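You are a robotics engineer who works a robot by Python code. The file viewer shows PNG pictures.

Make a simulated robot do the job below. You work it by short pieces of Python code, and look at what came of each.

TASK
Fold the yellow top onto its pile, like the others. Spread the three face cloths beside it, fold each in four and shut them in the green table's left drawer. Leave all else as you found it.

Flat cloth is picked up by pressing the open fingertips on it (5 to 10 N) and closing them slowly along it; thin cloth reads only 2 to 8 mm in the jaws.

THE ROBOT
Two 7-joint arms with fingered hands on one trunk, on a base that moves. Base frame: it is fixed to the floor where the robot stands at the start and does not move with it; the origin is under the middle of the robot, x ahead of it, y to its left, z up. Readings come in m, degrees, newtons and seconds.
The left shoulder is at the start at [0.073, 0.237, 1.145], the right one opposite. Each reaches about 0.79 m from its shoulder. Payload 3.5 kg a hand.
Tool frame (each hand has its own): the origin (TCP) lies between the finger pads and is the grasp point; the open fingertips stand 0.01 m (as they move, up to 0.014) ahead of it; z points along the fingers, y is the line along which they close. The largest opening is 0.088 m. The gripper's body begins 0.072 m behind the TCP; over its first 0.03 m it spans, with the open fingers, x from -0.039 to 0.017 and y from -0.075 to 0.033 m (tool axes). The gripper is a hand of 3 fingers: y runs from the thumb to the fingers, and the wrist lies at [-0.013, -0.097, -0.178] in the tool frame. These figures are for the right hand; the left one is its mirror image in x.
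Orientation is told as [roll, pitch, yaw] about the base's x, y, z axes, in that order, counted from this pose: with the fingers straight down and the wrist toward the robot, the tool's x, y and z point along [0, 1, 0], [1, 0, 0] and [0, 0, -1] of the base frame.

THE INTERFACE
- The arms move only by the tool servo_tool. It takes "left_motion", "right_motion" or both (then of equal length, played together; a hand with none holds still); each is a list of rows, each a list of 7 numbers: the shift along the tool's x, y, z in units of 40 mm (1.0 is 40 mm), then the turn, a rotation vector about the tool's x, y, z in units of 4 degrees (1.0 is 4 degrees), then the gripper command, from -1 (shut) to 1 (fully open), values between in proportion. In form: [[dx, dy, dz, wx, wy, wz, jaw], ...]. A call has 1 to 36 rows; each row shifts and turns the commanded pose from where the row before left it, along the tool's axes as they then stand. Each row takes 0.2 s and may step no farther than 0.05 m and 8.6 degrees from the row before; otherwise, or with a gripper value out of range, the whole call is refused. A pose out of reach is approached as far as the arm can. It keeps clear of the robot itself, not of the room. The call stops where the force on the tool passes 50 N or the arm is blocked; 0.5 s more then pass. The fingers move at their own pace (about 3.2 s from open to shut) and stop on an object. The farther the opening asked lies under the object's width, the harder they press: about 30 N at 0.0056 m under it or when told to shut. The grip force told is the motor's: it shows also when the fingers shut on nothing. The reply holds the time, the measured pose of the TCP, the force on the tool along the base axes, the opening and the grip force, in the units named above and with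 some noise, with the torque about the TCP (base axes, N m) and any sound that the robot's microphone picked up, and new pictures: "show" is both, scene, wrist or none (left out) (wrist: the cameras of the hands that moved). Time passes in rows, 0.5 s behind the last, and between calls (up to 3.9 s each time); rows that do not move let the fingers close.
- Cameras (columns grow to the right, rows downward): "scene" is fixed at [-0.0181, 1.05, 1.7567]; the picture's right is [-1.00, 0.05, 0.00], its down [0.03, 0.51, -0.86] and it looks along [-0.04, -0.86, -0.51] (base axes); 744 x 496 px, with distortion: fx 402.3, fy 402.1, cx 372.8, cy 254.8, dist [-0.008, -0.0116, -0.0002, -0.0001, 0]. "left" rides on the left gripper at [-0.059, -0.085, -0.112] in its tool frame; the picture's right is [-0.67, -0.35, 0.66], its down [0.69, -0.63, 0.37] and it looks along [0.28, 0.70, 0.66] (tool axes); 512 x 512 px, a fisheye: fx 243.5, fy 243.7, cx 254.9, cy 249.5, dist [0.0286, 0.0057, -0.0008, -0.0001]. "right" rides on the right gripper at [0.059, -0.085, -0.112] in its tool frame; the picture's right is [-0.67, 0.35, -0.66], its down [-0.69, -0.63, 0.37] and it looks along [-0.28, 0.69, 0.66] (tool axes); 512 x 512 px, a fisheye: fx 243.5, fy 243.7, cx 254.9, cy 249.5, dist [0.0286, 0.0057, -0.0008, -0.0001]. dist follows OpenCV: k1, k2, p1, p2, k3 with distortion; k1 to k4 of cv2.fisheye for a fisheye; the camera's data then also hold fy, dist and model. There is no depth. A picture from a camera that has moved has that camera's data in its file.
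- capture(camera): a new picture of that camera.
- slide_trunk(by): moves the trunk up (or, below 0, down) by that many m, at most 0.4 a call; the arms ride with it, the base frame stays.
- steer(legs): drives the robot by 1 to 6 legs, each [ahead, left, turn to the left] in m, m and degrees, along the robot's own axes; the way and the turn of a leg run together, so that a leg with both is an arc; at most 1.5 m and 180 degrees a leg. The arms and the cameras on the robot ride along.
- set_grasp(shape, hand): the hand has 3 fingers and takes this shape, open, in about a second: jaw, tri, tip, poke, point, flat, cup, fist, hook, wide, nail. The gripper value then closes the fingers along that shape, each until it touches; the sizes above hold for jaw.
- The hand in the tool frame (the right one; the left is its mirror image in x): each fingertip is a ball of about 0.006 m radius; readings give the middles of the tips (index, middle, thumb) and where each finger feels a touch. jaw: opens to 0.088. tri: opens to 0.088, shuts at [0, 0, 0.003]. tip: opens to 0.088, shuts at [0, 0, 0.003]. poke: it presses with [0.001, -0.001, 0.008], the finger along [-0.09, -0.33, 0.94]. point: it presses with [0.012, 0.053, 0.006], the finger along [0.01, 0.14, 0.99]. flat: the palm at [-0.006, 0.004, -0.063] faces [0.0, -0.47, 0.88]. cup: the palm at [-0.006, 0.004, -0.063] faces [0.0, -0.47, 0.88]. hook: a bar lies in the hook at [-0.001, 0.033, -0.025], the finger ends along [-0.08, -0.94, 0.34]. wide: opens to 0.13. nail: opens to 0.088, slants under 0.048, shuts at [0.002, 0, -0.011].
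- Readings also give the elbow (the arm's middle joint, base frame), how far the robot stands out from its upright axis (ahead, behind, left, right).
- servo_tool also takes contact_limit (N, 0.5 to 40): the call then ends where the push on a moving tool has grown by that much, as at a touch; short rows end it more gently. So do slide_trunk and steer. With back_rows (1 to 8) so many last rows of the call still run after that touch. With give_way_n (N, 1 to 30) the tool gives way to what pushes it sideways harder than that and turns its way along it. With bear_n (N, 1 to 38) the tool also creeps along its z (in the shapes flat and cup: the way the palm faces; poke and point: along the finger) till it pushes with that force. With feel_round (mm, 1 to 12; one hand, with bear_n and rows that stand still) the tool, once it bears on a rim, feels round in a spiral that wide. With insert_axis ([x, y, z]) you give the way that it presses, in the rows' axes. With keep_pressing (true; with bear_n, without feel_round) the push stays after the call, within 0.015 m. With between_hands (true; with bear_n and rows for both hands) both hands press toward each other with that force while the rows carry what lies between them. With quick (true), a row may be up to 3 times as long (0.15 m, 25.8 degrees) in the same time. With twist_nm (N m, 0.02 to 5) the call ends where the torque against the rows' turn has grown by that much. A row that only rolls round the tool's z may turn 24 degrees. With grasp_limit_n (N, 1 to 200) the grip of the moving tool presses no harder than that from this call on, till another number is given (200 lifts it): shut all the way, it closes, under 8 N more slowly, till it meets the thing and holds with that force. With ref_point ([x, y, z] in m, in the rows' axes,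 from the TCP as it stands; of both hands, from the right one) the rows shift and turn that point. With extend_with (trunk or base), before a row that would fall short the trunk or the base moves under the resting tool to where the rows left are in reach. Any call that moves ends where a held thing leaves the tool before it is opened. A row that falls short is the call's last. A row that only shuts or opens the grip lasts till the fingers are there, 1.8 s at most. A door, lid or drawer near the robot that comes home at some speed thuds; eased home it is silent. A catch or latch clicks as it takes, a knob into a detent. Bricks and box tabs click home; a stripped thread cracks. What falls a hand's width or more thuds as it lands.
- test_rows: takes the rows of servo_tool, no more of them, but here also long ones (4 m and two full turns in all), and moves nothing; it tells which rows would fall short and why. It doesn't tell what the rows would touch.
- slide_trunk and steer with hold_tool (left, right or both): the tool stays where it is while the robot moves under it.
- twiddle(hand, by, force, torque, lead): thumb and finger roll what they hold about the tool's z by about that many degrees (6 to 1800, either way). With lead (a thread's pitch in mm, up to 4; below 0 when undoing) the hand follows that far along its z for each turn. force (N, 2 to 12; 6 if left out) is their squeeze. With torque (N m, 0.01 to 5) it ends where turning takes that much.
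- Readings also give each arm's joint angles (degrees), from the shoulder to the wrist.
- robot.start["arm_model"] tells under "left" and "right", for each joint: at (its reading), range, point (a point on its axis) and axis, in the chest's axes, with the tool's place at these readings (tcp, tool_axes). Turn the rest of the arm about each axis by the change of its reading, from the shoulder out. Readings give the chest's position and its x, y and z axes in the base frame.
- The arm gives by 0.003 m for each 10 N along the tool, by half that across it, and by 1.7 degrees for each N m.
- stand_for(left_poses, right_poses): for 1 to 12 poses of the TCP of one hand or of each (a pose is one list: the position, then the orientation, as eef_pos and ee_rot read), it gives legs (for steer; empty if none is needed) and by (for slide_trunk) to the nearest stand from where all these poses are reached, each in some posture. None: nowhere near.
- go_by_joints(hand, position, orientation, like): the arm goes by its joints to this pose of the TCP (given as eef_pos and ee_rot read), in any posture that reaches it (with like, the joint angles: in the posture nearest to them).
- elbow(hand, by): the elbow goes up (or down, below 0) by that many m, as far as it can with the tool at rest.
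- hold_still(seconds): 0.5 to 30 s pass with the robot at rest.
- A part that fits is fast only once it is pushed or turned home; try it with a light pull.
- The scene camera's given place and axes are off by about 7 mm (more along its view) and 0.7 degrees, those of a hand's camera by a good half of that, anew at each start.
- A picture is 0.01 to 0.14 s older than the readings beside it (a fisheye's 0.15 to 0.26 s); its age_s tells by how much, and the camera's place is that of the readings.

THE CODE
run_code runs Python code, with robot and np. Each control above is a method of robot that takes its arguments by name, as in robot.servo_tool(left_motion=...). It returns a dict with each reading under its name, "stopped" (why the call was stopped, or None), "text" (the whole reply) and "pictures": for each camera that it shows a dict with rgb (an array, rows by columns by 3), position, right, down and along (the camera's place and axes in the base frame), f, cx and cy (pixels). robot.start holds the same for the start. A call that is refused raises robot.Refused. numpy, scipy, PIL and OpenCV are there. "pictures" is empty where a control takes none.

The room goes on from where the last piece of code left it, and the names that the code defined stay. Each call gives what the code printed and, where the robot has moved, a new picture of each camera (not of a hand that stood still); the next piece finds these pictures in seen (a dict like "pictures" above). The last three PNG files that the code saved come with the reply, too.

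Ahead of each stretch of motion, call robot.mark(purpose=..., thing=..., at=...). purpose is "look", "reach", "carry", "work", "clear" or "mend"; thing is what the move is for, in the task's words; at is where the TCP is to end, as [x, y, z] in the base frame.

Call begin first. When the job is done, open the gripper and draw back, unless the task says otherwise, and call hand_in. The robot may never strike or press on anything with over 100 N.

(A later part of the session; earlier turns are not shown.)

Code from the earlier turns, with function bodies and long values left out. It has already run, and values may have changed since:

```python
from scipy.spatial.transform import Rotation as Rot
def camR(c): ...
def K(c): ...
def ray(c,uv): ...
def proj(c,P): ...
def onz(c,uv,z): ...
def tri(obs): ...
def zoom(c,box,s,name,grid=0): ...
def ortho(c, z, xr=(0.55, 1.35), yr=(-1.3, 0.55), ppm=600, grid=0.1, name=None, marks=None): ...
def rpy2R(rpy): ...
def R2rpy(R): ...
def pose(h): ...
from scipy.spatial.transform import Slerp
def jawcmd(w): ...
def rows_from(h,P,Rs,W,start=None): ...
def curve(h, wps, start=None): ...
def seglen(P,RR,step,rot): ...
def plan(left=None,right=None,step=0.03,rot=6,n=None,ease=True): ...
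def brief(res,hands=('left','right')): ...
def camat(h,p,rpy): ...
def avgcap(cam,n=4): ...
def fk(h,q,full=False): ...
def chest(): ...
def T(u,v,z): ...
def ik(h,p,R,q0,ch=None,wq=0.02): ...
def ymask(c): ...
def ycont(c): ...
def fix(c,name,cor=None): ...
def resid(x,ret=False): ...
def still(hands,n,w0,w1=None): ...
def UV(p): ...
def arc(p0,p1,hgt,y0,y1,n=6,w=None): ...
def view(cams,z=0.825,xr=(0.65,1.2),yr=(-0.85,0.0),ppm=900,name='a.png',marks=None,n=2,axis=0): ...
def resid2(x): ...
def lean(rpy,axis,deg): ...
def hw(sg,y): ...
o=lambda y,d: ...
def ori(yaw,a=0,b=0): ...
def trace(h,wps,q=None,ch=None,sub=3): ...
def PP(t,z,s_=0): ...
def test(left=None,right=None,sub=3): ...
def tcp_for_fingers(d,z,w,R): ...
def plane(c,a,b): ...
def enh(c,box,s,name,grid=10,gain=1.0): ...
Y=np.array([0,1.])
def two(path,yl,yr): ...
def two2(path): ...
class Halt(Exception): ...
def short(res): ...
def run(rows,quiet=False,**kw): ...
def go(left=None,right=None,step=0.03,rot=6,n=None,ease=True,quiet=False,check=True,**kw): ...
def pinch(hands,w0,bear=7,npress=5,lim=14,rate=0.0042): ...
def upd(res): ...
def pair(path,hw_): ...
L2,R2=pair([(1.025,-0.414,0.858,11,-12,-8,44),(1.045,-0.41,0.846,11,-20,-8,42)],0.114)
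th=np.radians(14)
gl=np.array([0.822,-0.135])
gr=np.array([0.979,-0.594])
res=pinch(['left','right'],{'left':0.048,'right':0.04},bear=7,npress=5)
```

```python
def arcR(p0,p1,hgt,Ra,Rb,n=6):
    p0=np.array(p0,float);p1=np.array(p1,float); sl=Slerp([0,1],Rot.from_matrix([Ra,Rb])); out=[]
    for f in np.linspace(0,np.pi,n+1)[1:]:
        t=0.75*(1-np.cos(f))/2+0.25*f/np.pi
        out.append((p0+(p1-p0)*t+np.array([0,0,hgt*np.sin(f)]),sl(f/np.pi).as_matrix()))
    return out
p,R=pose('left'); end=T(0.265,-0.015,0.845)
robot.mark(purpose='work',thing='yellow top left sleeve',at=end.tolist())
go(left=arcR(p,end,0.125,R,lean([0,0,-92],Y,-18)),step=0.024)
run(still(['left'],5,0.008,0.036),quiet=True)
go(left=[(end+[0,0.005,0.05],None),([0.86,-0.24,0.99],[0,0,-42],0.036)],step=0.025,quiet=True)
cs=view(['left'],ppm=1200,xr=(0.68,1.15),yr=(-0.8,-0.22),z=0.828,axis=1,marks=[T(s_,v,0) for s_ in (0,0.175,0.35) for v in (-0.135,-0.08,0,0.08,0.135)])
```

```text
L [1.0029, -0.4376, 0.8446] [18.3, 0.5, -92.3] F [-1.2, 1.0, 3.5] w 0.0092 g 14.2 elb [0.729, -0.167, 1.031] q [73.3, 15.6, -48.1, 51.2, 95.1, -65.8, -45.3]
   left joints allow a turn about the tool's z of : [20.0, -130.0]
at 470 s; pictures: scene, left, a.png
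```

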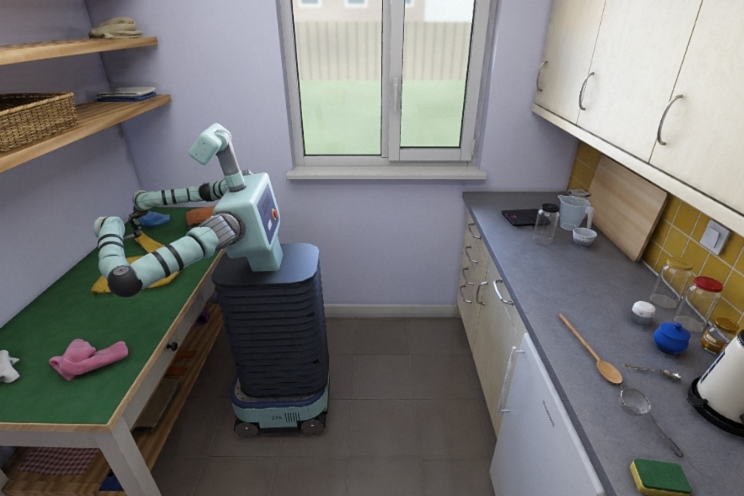

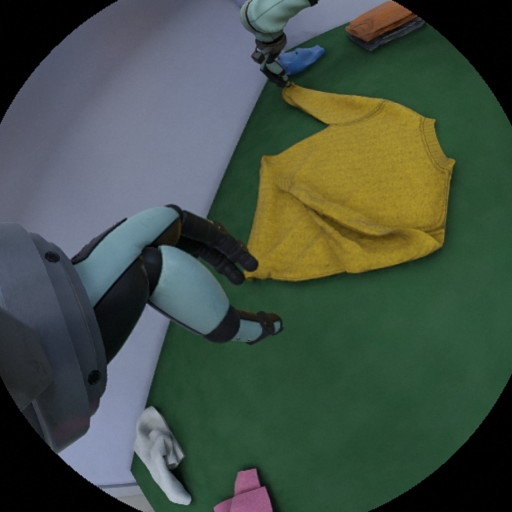

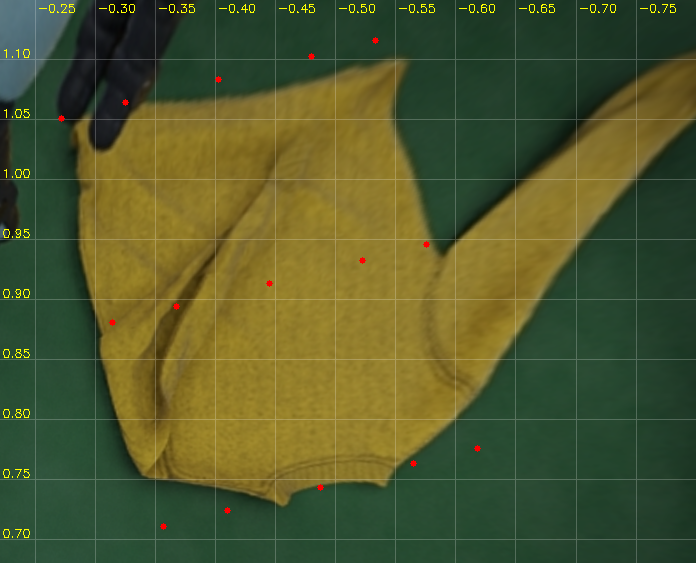

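```python
p,R=pose('right'); end=T(0.258,0.02,0.85)
robot.mark(purpose='work',thing='yellow top right sleeve',at=end.tolist())
go(right=arcR(p,end,0.125,R,lean([0,0,52],Y,-10)),step=0.024)
run(still(['right'],5,0.005,0.036),quiet=True)
robot.mark(purpose='reach',thing='yellow top left side',at=T(0.07,0.13,0.84).tolist())
go(right=[(end+[0,-0.005,0.05],None),(T(0.075,0.10,0.94),[0,0,95],0.036)],left=[([0.9,-0.22,0.98],None),(T(0.28,0.135,0.93),[0,0,-55],0.036)],step=0.022,quiet=True)
marks=[T(s_,v,0) for s_ in (0,0.075,0.175,0.28,0.335) for v in (-0.135,-0.08,0.08,0.135)]
cs=view(['left','right'],ppm=1300,xr=(0.68,1.15),yr=(-0.66,-0.22),z=0.828,axis=1,marks=marks)
```

```text
R [0.9892, -0.4048, 0.8493] [-7.9, -6.1, 52.3] F [-0.6, 1.3, 0.6] w 0.0048 g 14.3 elb [0.71, -0.7, 1.008] q [64.6, 28.4, -50.8, 77.2, 67.9, -60.5, 16.3]
   right joints allow a turn about the tool's z of : [110.0, -60.0]
at 481 s; pictures: scene, right, left, a.png
```

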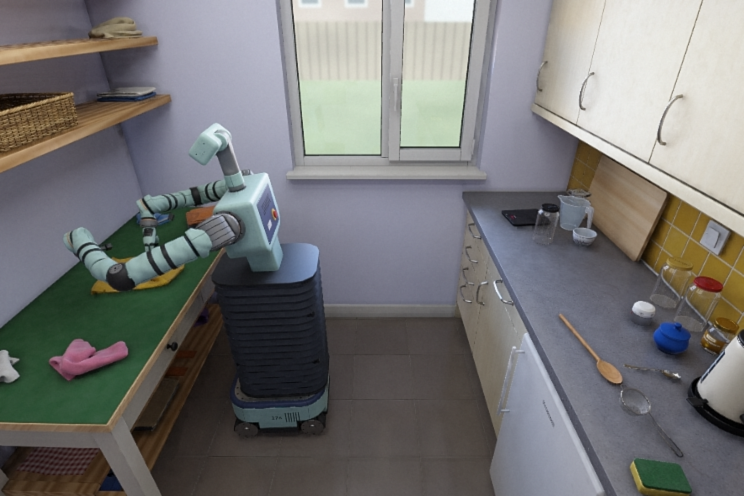

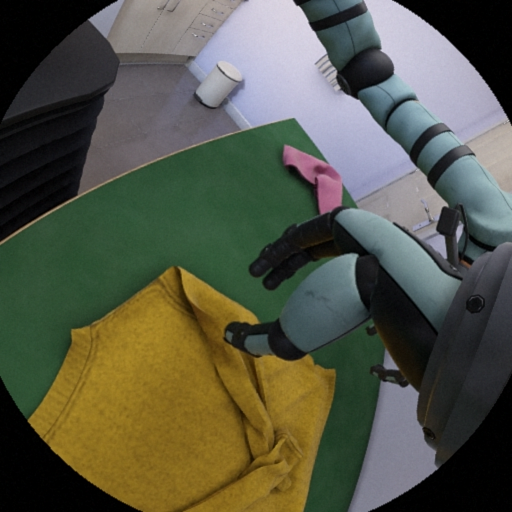

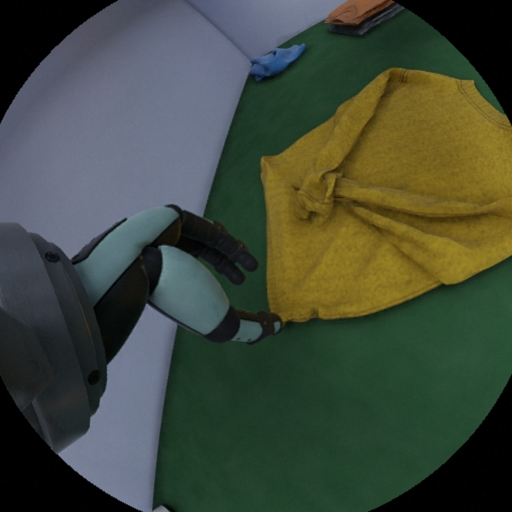

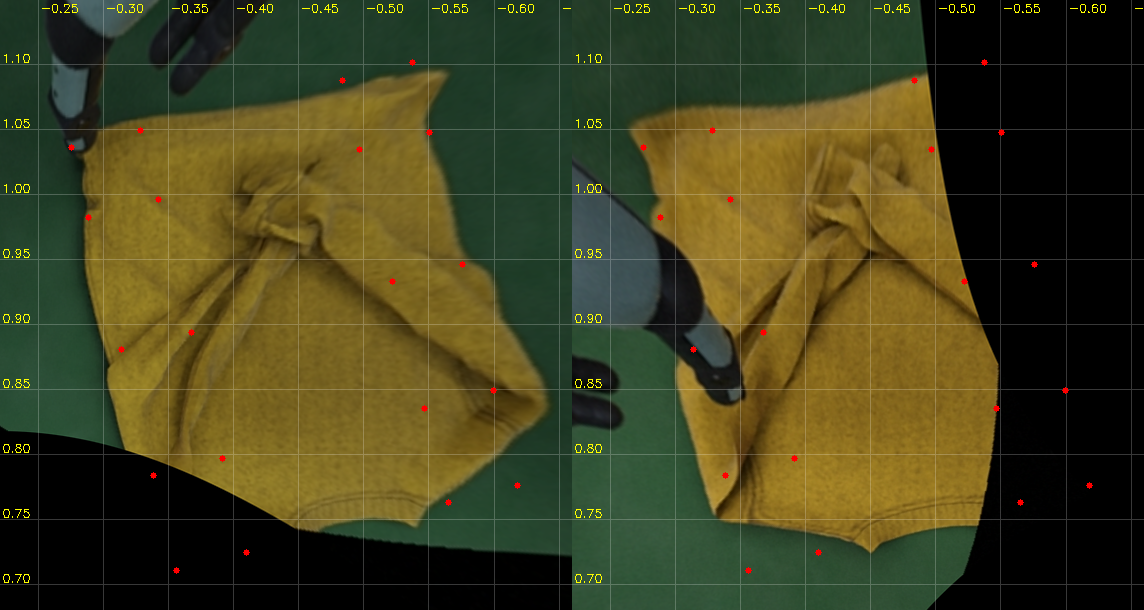

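```python
A=T(0.082,0.139,0.837); B=T(0.285,0.124,0.835)
go(right=[(A+[0,0,0.03],ori(102)),(A,ori(104))],left=[(B+[0,0,0.03],ori(-62,-2)),(B,ori(-66,-2))],step=0.018,quiet=True)
res=pinch(['left','right'],0.036,bear=7,npress=5)
robot.mark(purpose='work',thing='yellow top left side',at=T(0.285,0.027,0.85).tolist())
if min(res['left_width'],res['right_width'])>0.001:
    go(right=[(T(0.081,0.128,0.866),),(T(0.08,0.09,0.89),)],left=[(T(0.286,0.116,0.858),),(T(0.287,0.088,0.878),)],step=0.012)
```

```text
pressed [('left', 0.8327, 6.9), ('right', 0.8338, 5.3)]
left [0.99, -0.2987, 0.8321] w 0.0088 g 14.2 Fz 5.8 tips [[-0.0034, 0.0071, 0.0011], [0.0098, 0.0091, 0.0014], [0.0, -0.004, -0.0002]]
right [0.7897, -0.3328, 0.8333] w 0.0061 g 14.0 Fz 6.8 tips [[0.006, 0.0051, 0.0023], [-0.0089, 0.0063, 0.0023], [0.0009, -0.0074, 0.0009]]
L [1.0019, -0.3317, 0.8771] [0.0, -2.0, -66.1] F [-1.7, 3.9, 1.6] w 0.0068 g 14.3 elb [0.7221, -0.084, 1.041] q [69.9, 31.2, -45.4, 62.5, 102.3, -72.9, -13.8]
R [0.7994, -0.3802, 0.8871] [0.3, 0.3, 104.0] F [0.4, 1.8, 0.2] w 0.0058 g 14.1 elb [0.711, -0.727, 1.026] q [66.2, 34.6, -54.3, 99.8, 112.0, -83.2, -11.5]
   left joints allow a turn about the tool's z of : [30.0, -140.0]
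   right joints allow a turn about the tool's z of : [120.0, -90.0]
at 491 s; pictures: scene, right, left
```

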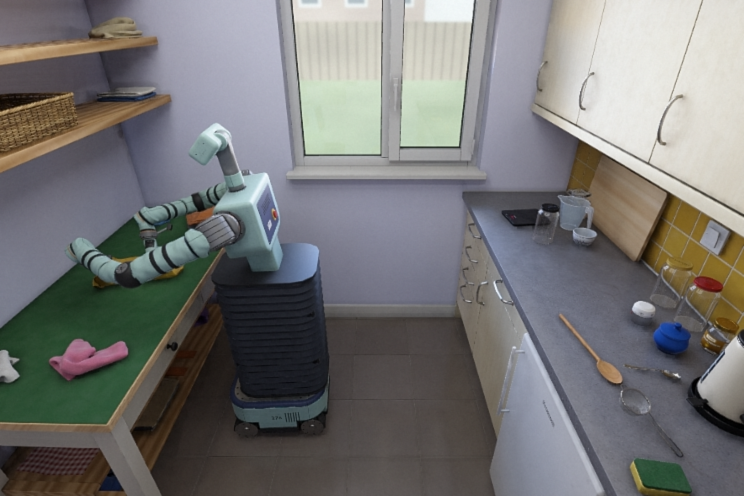

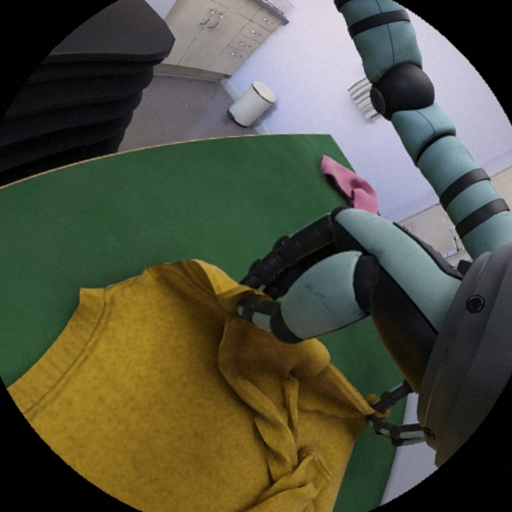

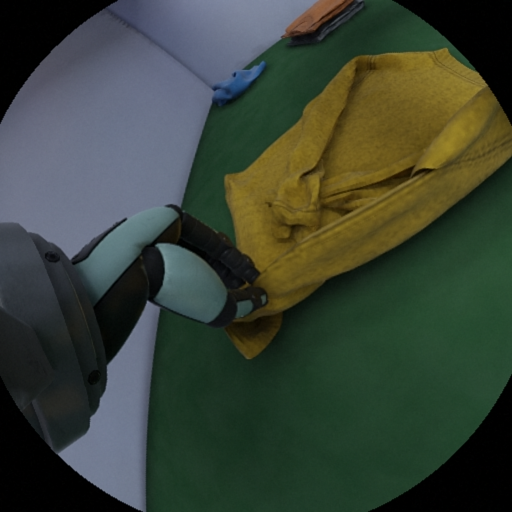

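```python
go(right=[(T(0.079,0.045,0.884),),(T(0.079,0.014,0.853),)],left=[(T(0.288,0.052,0.872),),(T(0.288,0.024,0.848),ori(-62,-2))],step=0.012)
marks=[T(s_,v,0) for s_ in (0,0.09,0.175,0.26,0.335) for v in (-0.08,0.08)]
cs=view(['left','right','scene'],ppm=1100,xr=(0.68,1.15),yr=(-0.66,-0.25),z=0.83,axis=1,marks=marks)
```

```text
L [1.0181, -0.3949, 0.8475] [0.2, -2.1, -62.1] F [-0.3, 1.3, 1.6] w 0.0061 g 14.2 elb [0.732, -0.148, 1.039] q [73.6, 19.6, -47.8, 49.0, 94.9, -65.0, -14.2]
R [0.8182, -0.4546, 0.8522] [0.3, 0.3, 104.0] F [0.2, 0.9, 0.4] w 0.0058 g 14.4 elb [0.681, -0.775, 1.014] q [58.6, 42.5, -51.0, 98.5, 115.7, -84.0, -23.8]
   left joints allow a turn about the tool's z of : [10.0, -110.0]
   right joints allow a turn about the tool's z of : [120.0, -220.0]
at 495 s; pictures: scene, right, left, a.png
```

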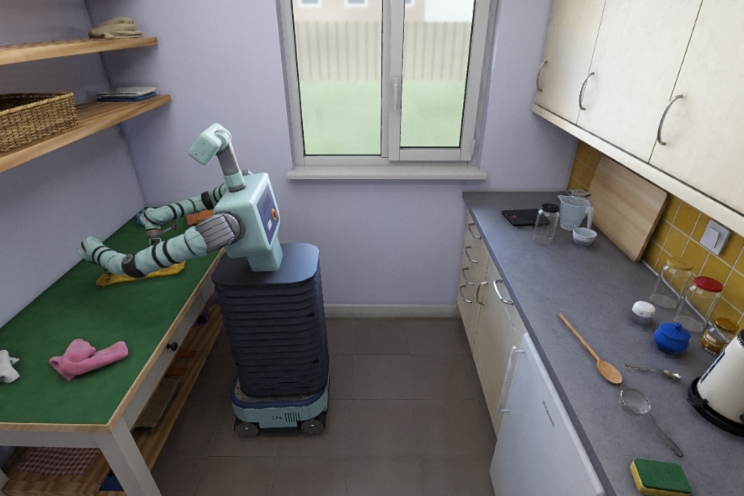

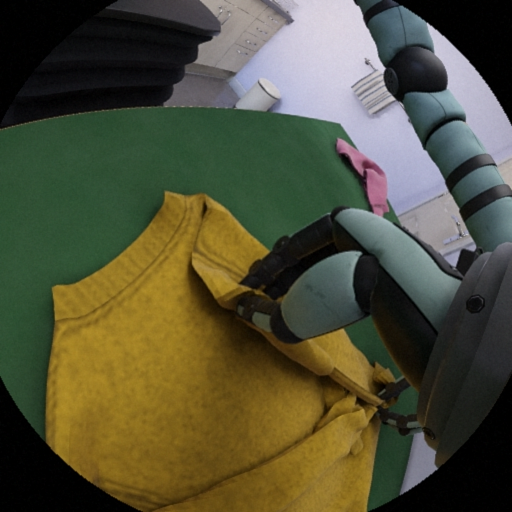

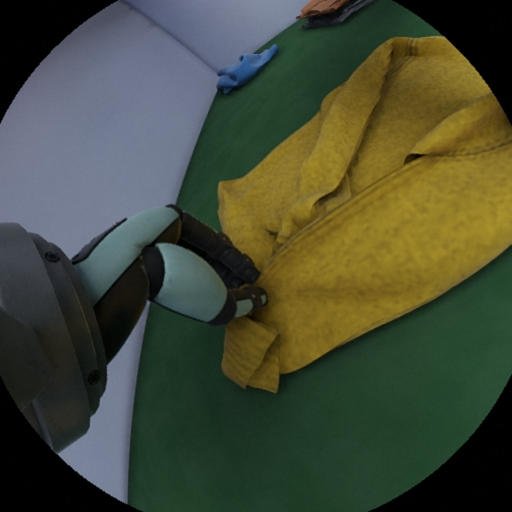

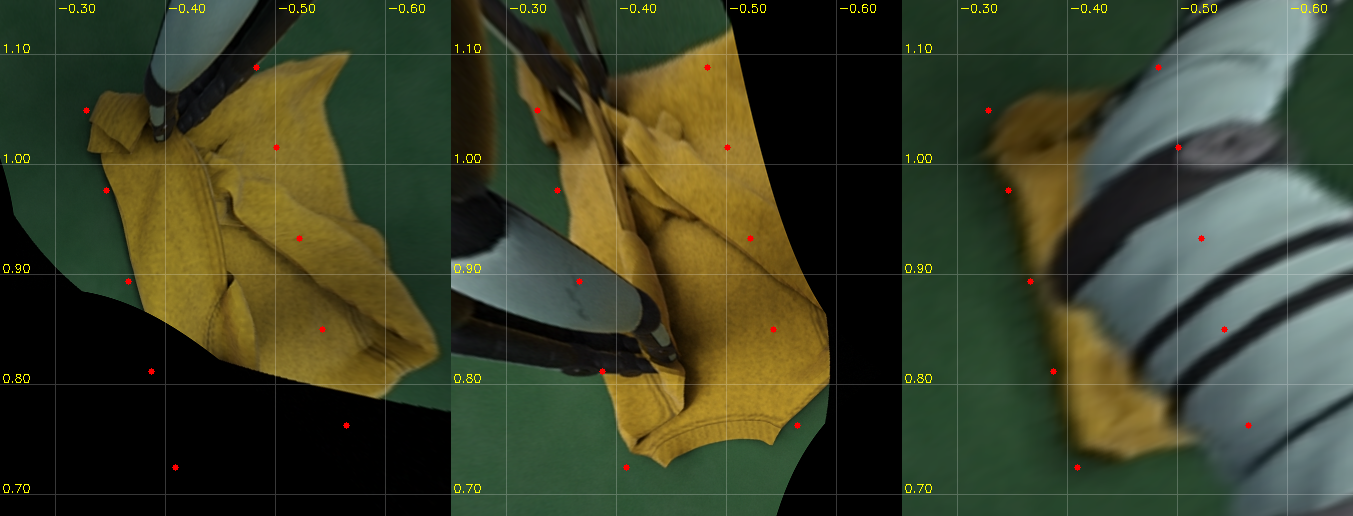

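```python
go(left=[(T(0.288,0.021,0.85),None,0.03)],right=[(T(0.079,0.011,0.855),None,0.028)],n=5,quiet=True)
robot.mark(purpose='reach',thing='yellow top right side',at=T(0.08,-0.14,0.84).tolist())
Lw=[(T(0.288,0.02,0.90),None),(T(0.17,0.04,0.965),[0,0,-68]),(T(0.08,-0.12,0.93),[0,0,-76],0.036)]
Rw=[(T(0.079,0.005,0.90),None),(T(0.15,-0.2,0.965),[0,0,75]),(T(0.285,-0.135,0.93),ori(60,-4),0.036)]
go(left=Lw,right=Rw,step=0.022,quiet=True)
marks=[T(s_,v,0) for s_ in (0,0.08,0.175,0.29,0.335) for v in (-0.135,-0.08,0.08)]
cs=view(['left','right'],ppm=1300,xr=(0.68,1.15),yr=(-0.69,-0.28),z=0.828,axis=1,marks=marks)
```

```text
at 503 s; pictures: scene, right, left, a.png
```

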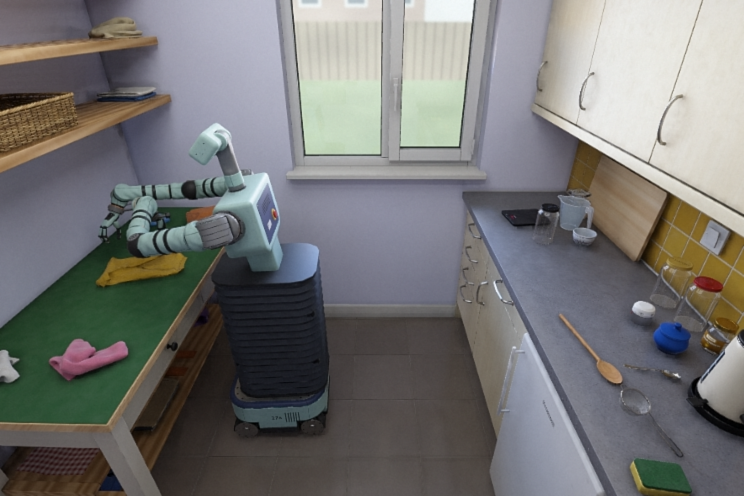

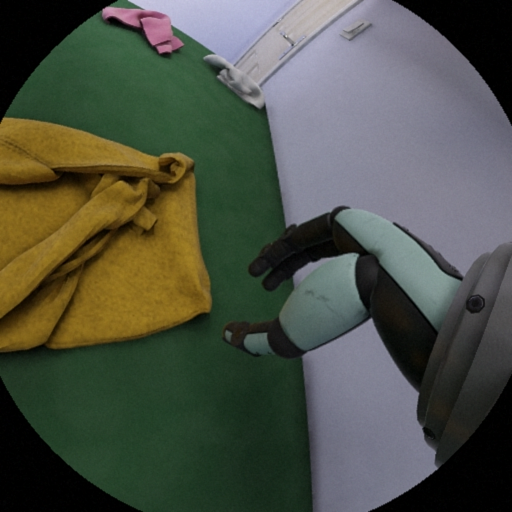

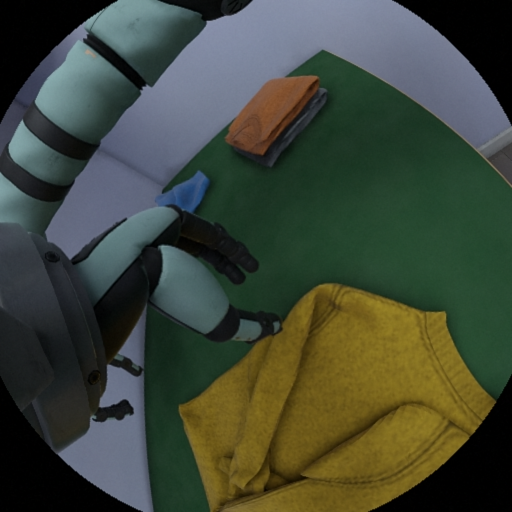

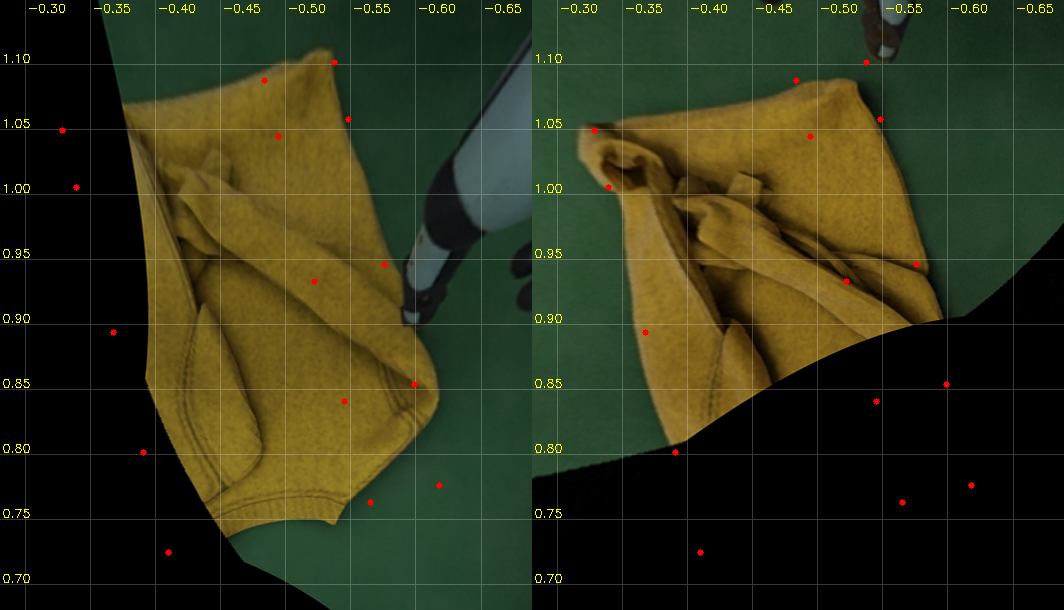

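```python
A=T(0.088,-0.141,0.837); B=T(0.29,-0.121,0.835)
go(left=[(A+[0,0,0.03],ori(-74)),(A,ori(-74))],right=[(B+[0,0,0.03],lean(ori(66,-2),Y,-6)),(B,lean(ori(68,-2),Y,-6))],step=0.018,quiet=True)
res=pinch(['left','right'],0.036,bear=7,npress=5)
robot.mark(purpose='work',thing='yellow top right side',at=T(0.29,-0.035,0.85).tolist())
if min(res['left_width'],res['right_width'])>0.001:
    go(left=[(T(0.087,-0.13,0.866),),(T(0.086,-0.092,0.89),),(T(0.085,-0.05,0.884),),(T(0.085,-0.022,0.854),)],right=[(T(0.291,-0.114,0.858),),(T(0.292,-0.088,0.876),),(T(0.293,-0.058,0.87),),(T(0.293,-0.036,0.848),lean(ori(68,-2),Y,-9))],step=0.012)
    marks=[T(s_,v,0) for s_ in (0,0.09,0.175,0.26,0.335) for v in (-0.08,0.08)]
    cs=view(['left','right'],ppm=1100,xr=(0.68,1.15),yr=(-0.66,-0.25),z=0.83,axis=1,marks=marks)
```

```text
pressed [('left', 0.8334, 4.5), ('right', 0.8349, 7.2)]
STOPPED: stopped in row 9 (right hand): the held thing left the tool; the commanded pose is now the measured one
L [0.8635, -0.6022, 0.8319] [0.1, -0.1, -74.3] F [-0.8, 2.5, 3.5] w 0.0054 g 14.2 elb [0.713, -0.25, 1.028] q [77.1, 0.5, -61.8, 57.7, 81.8, -61.8, 8.0]
R [1.0549, -0.5339, 0.8343] [-5.9, -4.1, 68.3] F [1.0, 1.1, 5.9] w 0.0 g 0.0 elb [0.727, -0.694, 1.042] q [70.8, 28.7, -42.3, 39.0, 109.3, -68.4, -44.5]
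   left_mean force : [-1.18, 0.81, 6.45]
   right_mean force : [-0.15, 1.43, 6.61]
   left joints allow a turn about the tool's z of : [30.0, -70.0]
   right joints allow a turn about the tool's z of : [70.0, 0.0]
   stopped in row 9 (right hand) : the held thing left the tool; the commanded pose is now the measured one
left [0.8628, -0.6019, 0.8319] w 0.0037 g 14.3 Fz 5.9 tips [[-0.006, 0.0081, 0.0021], [0.0086, 0.007, 0.0024], [-0.0008, -0.0038, 0.0013]]
right [1.0542, -0.5331, 0.8335] w 0.0 g 13.7 Fz 7.4 tips [[0.0015, 0.0035, 0.0044], [-0.0101, 0.001, 0.003], [-0.0034, 0.0006, 0.0027]]
at 514 s; pictures: scene, right, left
```

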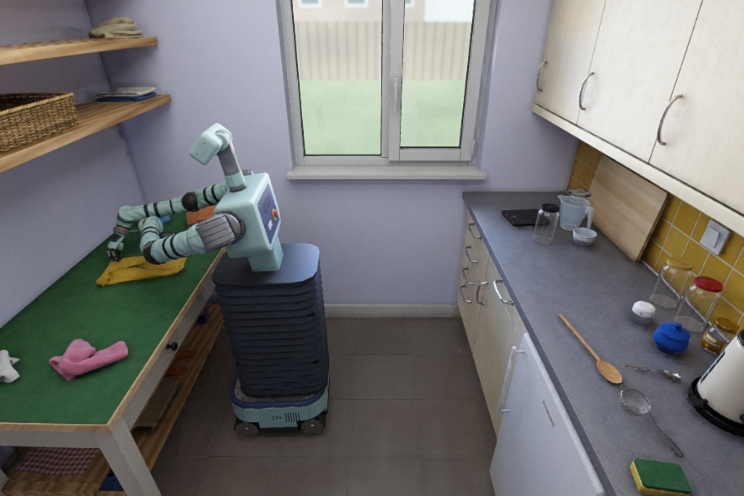

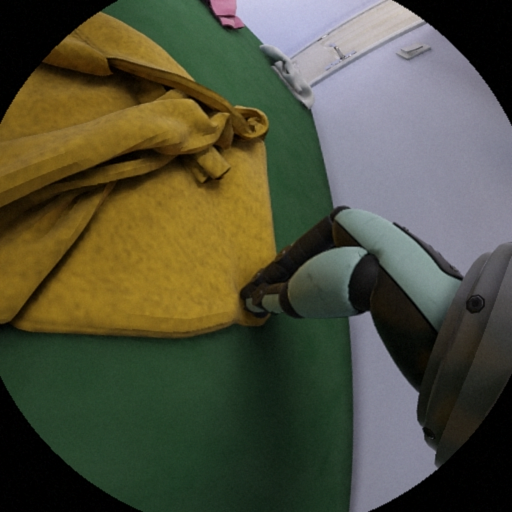

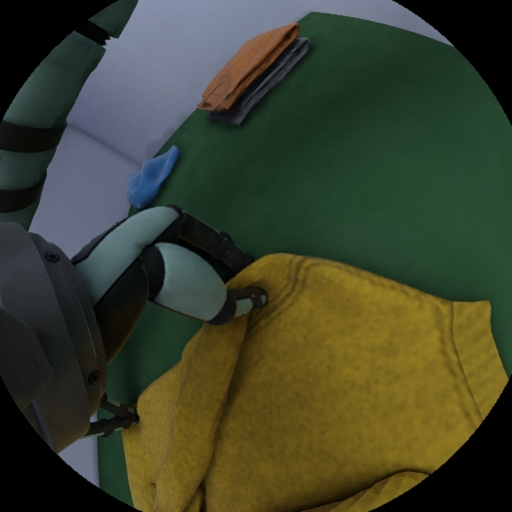

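```python
p,R=pose('right')
go(right=[(p+[-0.003,0,0.02],None,0.012),(p+[-0.008,0,0.025],ori(66,-3),0.042)],n=9,quiet=True)
cs=view(['right','left'],ppm=2000,xr=(0.95,1.12),yr=(-0.6,-0.42),z=0.827,axis=1)
```

```text
at 517 s; pictures: scene, right, a.png
```

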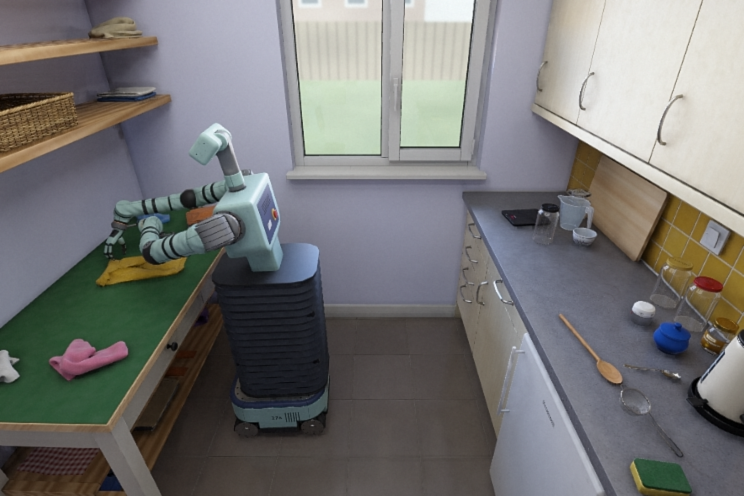

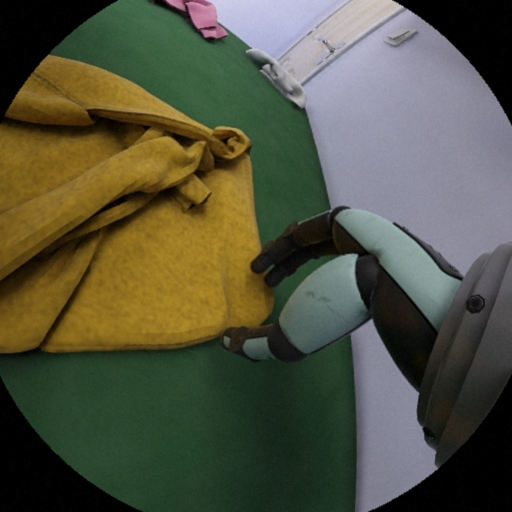

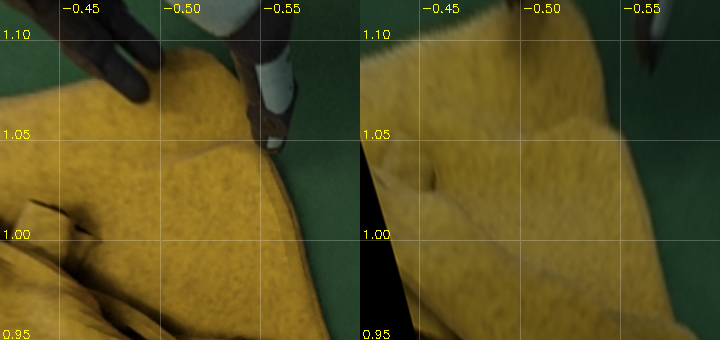

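```python
go(right=[([1.037,-0.531,0.835],ori(70,-3))],step=0.014,quiet=True)
res=pinch(['right'],0.042,bear=8,npress=5); print(UV(pose('right')[0]))
if res['right_width']>0.002:
    go(left=[(T(0.087,-0.13,0.866),),(T(0.086,-0.092,0.89),),(T(0.085,-0.05,0.884),),(T(0.085,-0.022,0.854),)],right=[(T(0.275,-0.108,0.858),),(T(0.277,-0.086,0.876),),(T(0.278,-0.06,0.87),),(T(0.278,-0.04,0.848),lean(ori(70,-3),Y,-6))],step=0.012)
    marks=[T(s_,v,0) for s_ in (0,0.09,0.175,0.26,0.335) for v in (-0.08,0.08)]
    cs=view(['left','right'],ppm=1100,xr=(0.68,1.15),yr=(-0.66,-0.25),z=0.83,axis=1,marks=marks)
```

```text
pressed [('right', 0.8349, 8.7)]
right [1.0383, -0.5291, 0.832] w 0.0095 g 13.6 Fz 9.3 tips [[0.0047, 0.0117, 0.0024], [-0.0089, 0.0098, 0.0016], [0.0015, -0.0012, -0.0001]]
[ 0.2754 -0.112 ]
L [0.8323, -0.4885, 0.8517] [0.1, -0.1, -74.3] F [-1.0, 1.8, 1.9] w 0.002 g 14.0 elb [0.718, -0.121, 1.013] q [68.5, 23.8, -61.5, 92.7, 81.4, -69.5, 20.8]
R [1.0218, -0.4587, 0.8446] [-5.5, -4.7, 70.6] F [-0.5, -0.4, 1.9] w 0.0058 g 13.7 elb [0.721, -0.693, 1.027] q [68.4, 27.8, -44.6, 55.2, 101.0, -66.2, -29.6]
   left joints allow a turn about the tool's z of : [90.0, -110.0]
   right joints allow a turn about the tool's z of : [90.0, -20.0]
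at 528 s; pictures: scene, right, left, a.png
```

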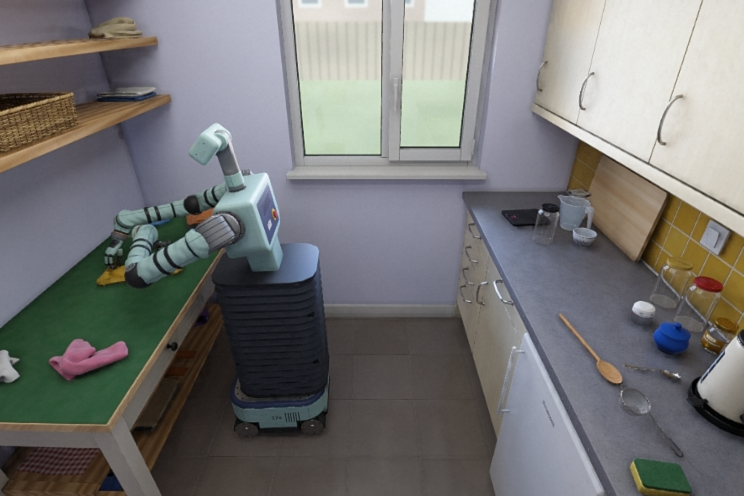

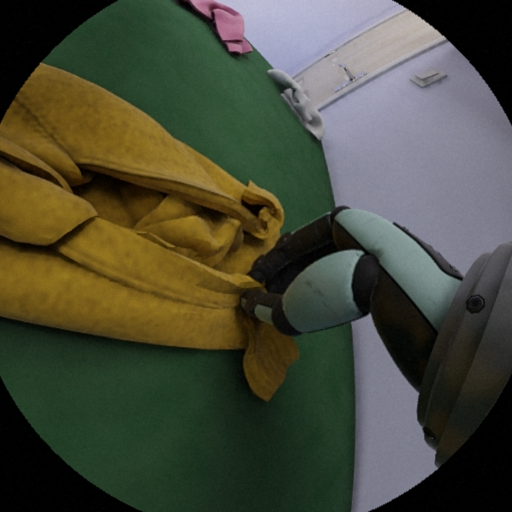

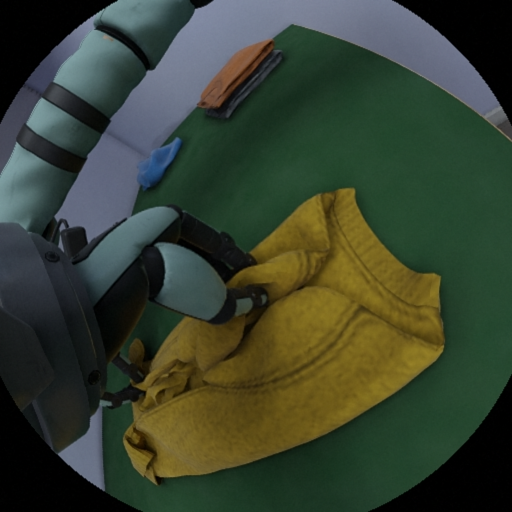

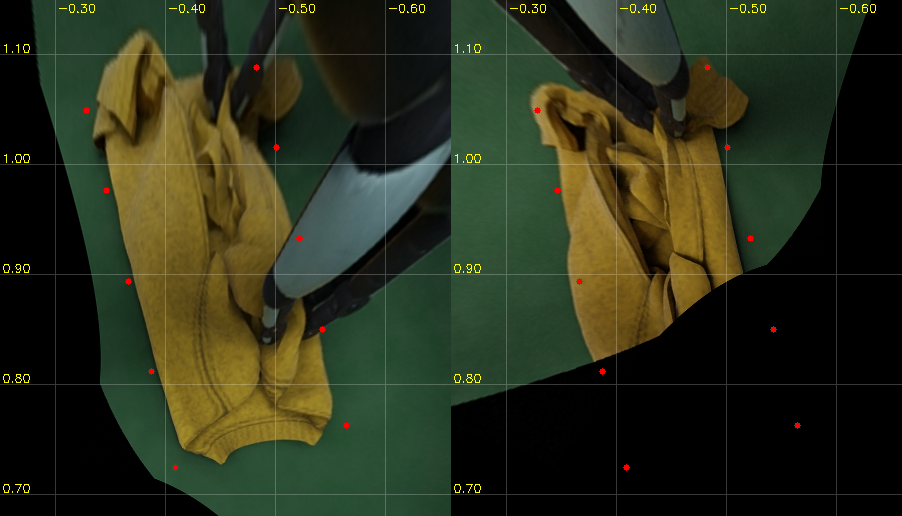

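```python
go(left=[(T(0.085,-0.024,0.857),None,0.03)],right=[(T(0.278,-0.04,0.851),None,0.03)],n=5,quiet=True)
Lw=[(T(0.085,-0.02,0.905),None),(T(0.25,0.13,0.93),[0,0,-55],0.02)]
Rw=[(T(0.278,-0.045,0.90),None),(T(0.27,-0.13,0.92),ori(58,-4),0.02)]
go(left=Lw,right=Rw,step=0.022,quiet=True)
cs=view(['left','right'],ppm=2000,xr=(0.92,1.14),yr=(-0.57,-0.28),z=0.835,axis=1,marks=marks)
```

```text
at 533 s; pictures: scene, right, left, a.png
```

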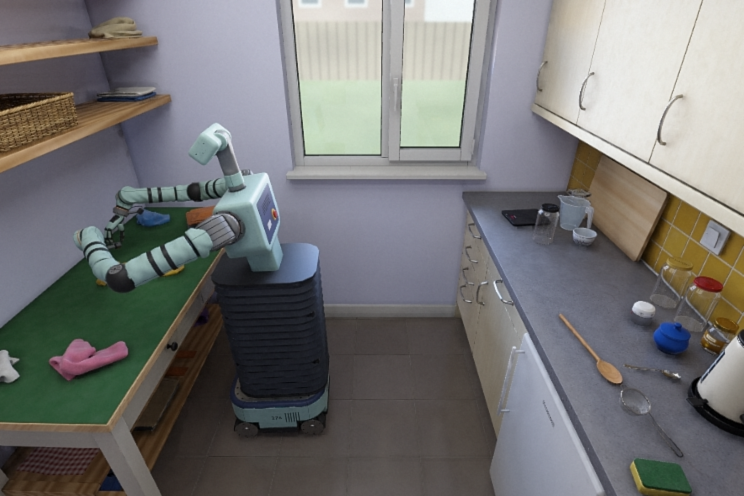

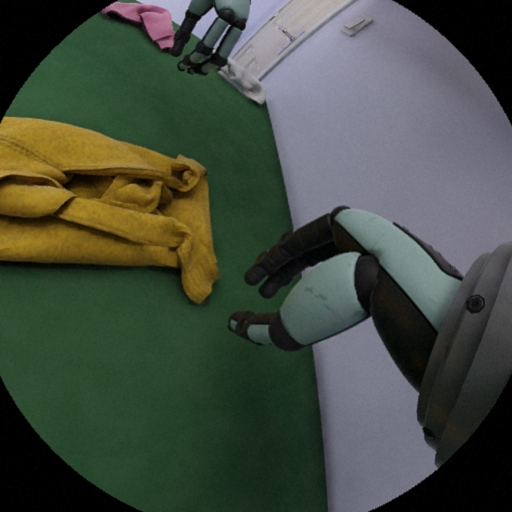

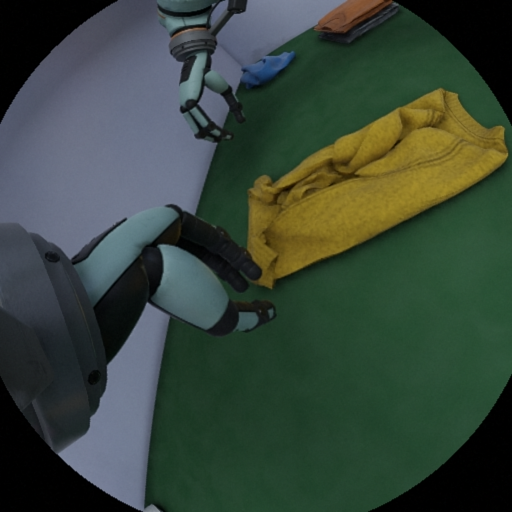

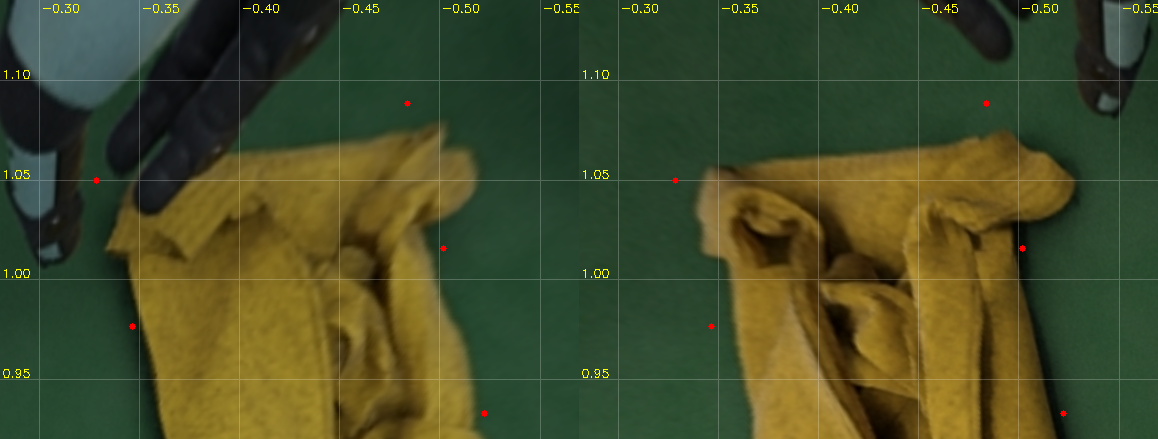

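```python
g=np.array([1.049,-0.516])
robot.mark(purpose='work',thing='yellow top hem corner',at=[*g,0.835])
go(right=[(np.r_[g,0.875],ori(25,-2),0.046),(np.r_[g,0.835],ori(20,-2))],left=[(T(0.15,0.12,0.935),[0,0,-58],0.036),(T(0.04,0.085,0.93),[0,0,-62])],step=0.018,n=10,quiet=True)
res=pinch(['right'],0.046,bear=6,npress=4)
if res['right_width']>0.002:
    go(right=[([1.05,-0.505,0.865],ori(20,-2,6)),([1.048,-0.47,0.872],ori(20,-2,18)),([1.046,-0.448,0.852],ori(20,-2,28))],step=0.012,quiet=True)
    run(still(['right'],5,0.007,0.035),quiet=True)
    go(right=[([1.04,-0.445,0.9],ori(25,-2,15)),(T(0.15,-0.1,0.95),[0,0,65]),(T(0.045,-0.085,0.93),[0,0,90],0.036)],step=0.022,quiet=True)
    cs=view(['left','right','scene'],ppm=1100,xr=(0.68,1.15),yr=(-0.62,-0.28),z=0.83,axis=1,marks=marks)
```

```text
pressed [('right', 0.8333, 6.4)]
right [1.0496, -0.5155, 0.8314] w 0.0085 g 13.6 Fz 8.3 tips [[0.0049, 0.0091, 0.0013], [-0.0095, 0.0083, 0.0013], [-0.0002, -0.0018, -0.001]]
at 551 s; pictures: scene, right, left, a.png
```

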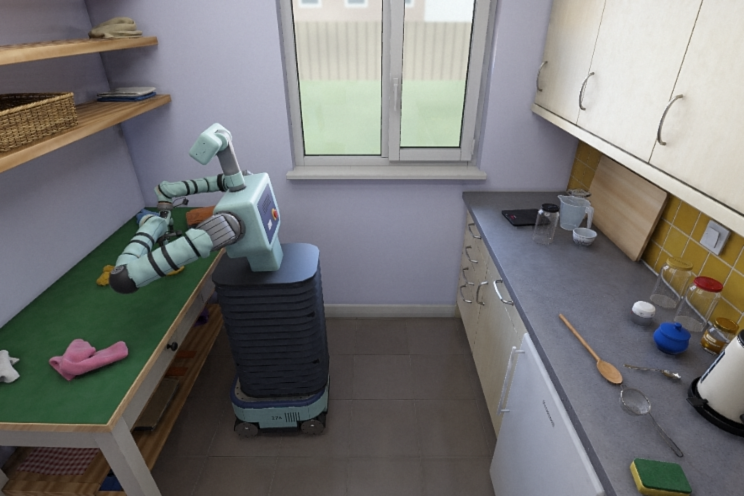

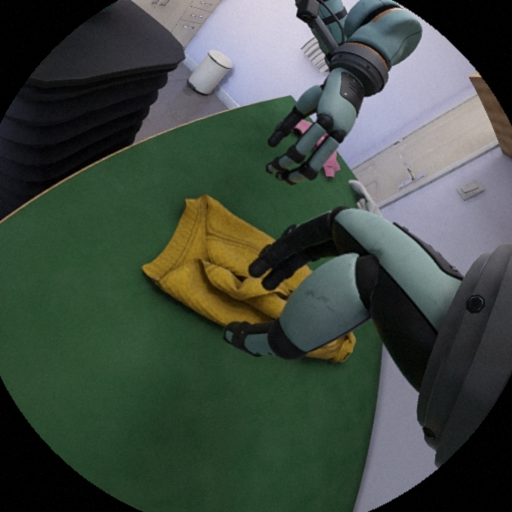

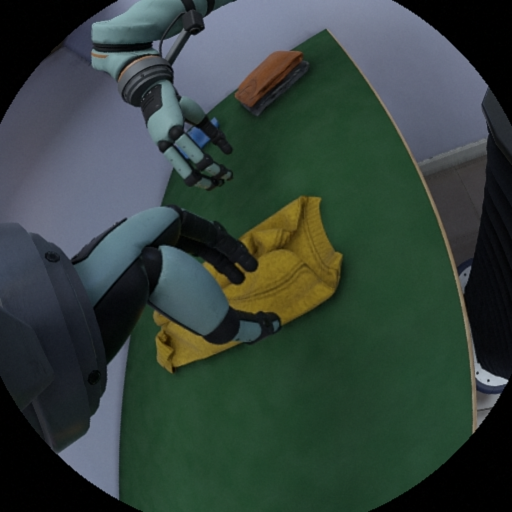

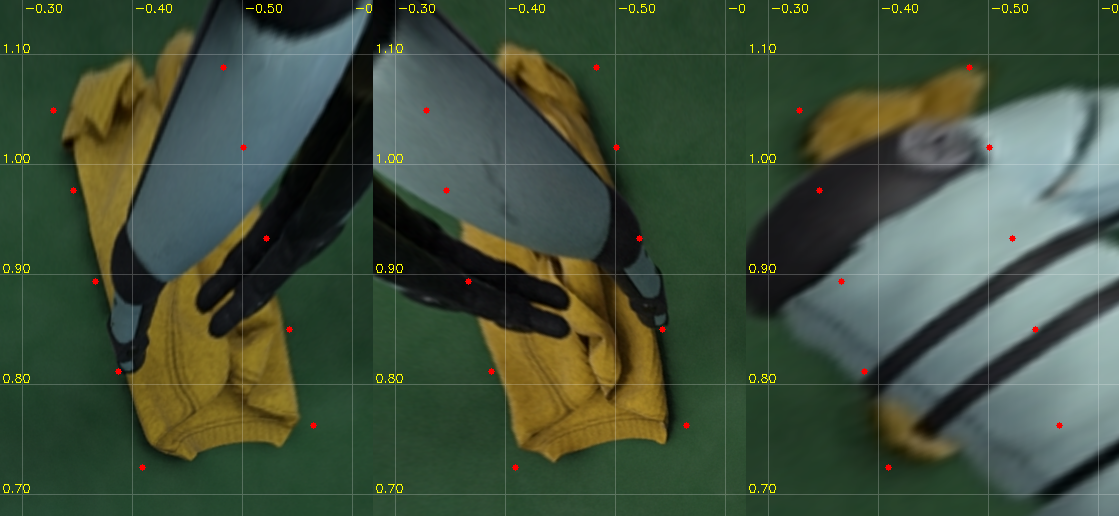

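```python
A=T(0.041,0.060,0.837); B=T(0.037,-0.053,0.837)
robot.mark(purpose='reach',thing='yellow top shoulders',at=A.tolist())
go(left=[(A+[0,0,0.03],ori(-60,-4),0.038),(A,ori(-60,-4))],right=[(B+[0,0,0.03],ori(88,-4),0.038),(B,ori(88,-4))],step=0.018,quiet=True)
res=pinch(['left','right'],0.038,bear=8,npress=5)
robot.mark(purpose='work',thing='yellow top half fold',at=T(0.19,0.06,0.89).tolist())
if min(res['left_width'],res['right_width'])>0.002:
    go(left=[(T(0.025,0.062,0.855),),(T(-0.025,0.063,0.868),)],right=[(T(0.021,-0.055,0.855),),(T(-0.028,-0.056,0.868),)],step=0.014)
    cs=view(['left','right','scene'],ppm=1100,xr=(0.64,1.1),yr=(-0.62,-0.28),z=0.83,axis=1,marks=[T(s_,v,0) for s_ in (0.1,0.2,0.27) for v in (-0.08,0.08)])
```

```text
pressed [('left', 0.834, 7.3), ('right', 0.8342, 7.6)]
left [0.7697, -0.4187, 0.8329] w 0.0102 g 14.1 Fz 7.3 tips [[-0.0049, 0.0098, 0.0021], [0.009, 0.0114, 0.0018], [-0.0014, -0.0028, 0.0]]
right [0.7917, -0.528, 0.8337] w 0.0102 g 13.3 Fz 8.8 tips [[0.0055, 0.0082, 0.0022], [-0.009, 0.012, 0.002], [0.0006, -0.0048, 0.0014]]
L [0.705, -0.4326, 0.8663] [0.1, -4.2, -60.0] F [-1.7, -0.4, 1.8] w 0.0099 g 14.2 elb [0.678, -0.05, 0.981] q [56.8, 34.7, -65.5, 131.9, 59.1, -85.7, 65.0]
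R [0.7304, -0.5493, 0.865] [0.2, -3.8, 88.2] F [0.8, 0.3, 0.3] w 0.0082 g 14.1 elb [0.568, -0.889, 1.034] q [35.6, 66.8, -38.2, 127.2, 108.8, -68.2, -16.2]
   left joints allow a turn about the tool's z of : [290.0, -60.0]
   right joints allow a turn about the tool's z of : [50.0, -240.0]
at 562 s; pictures: scene, right, left, a.png
```

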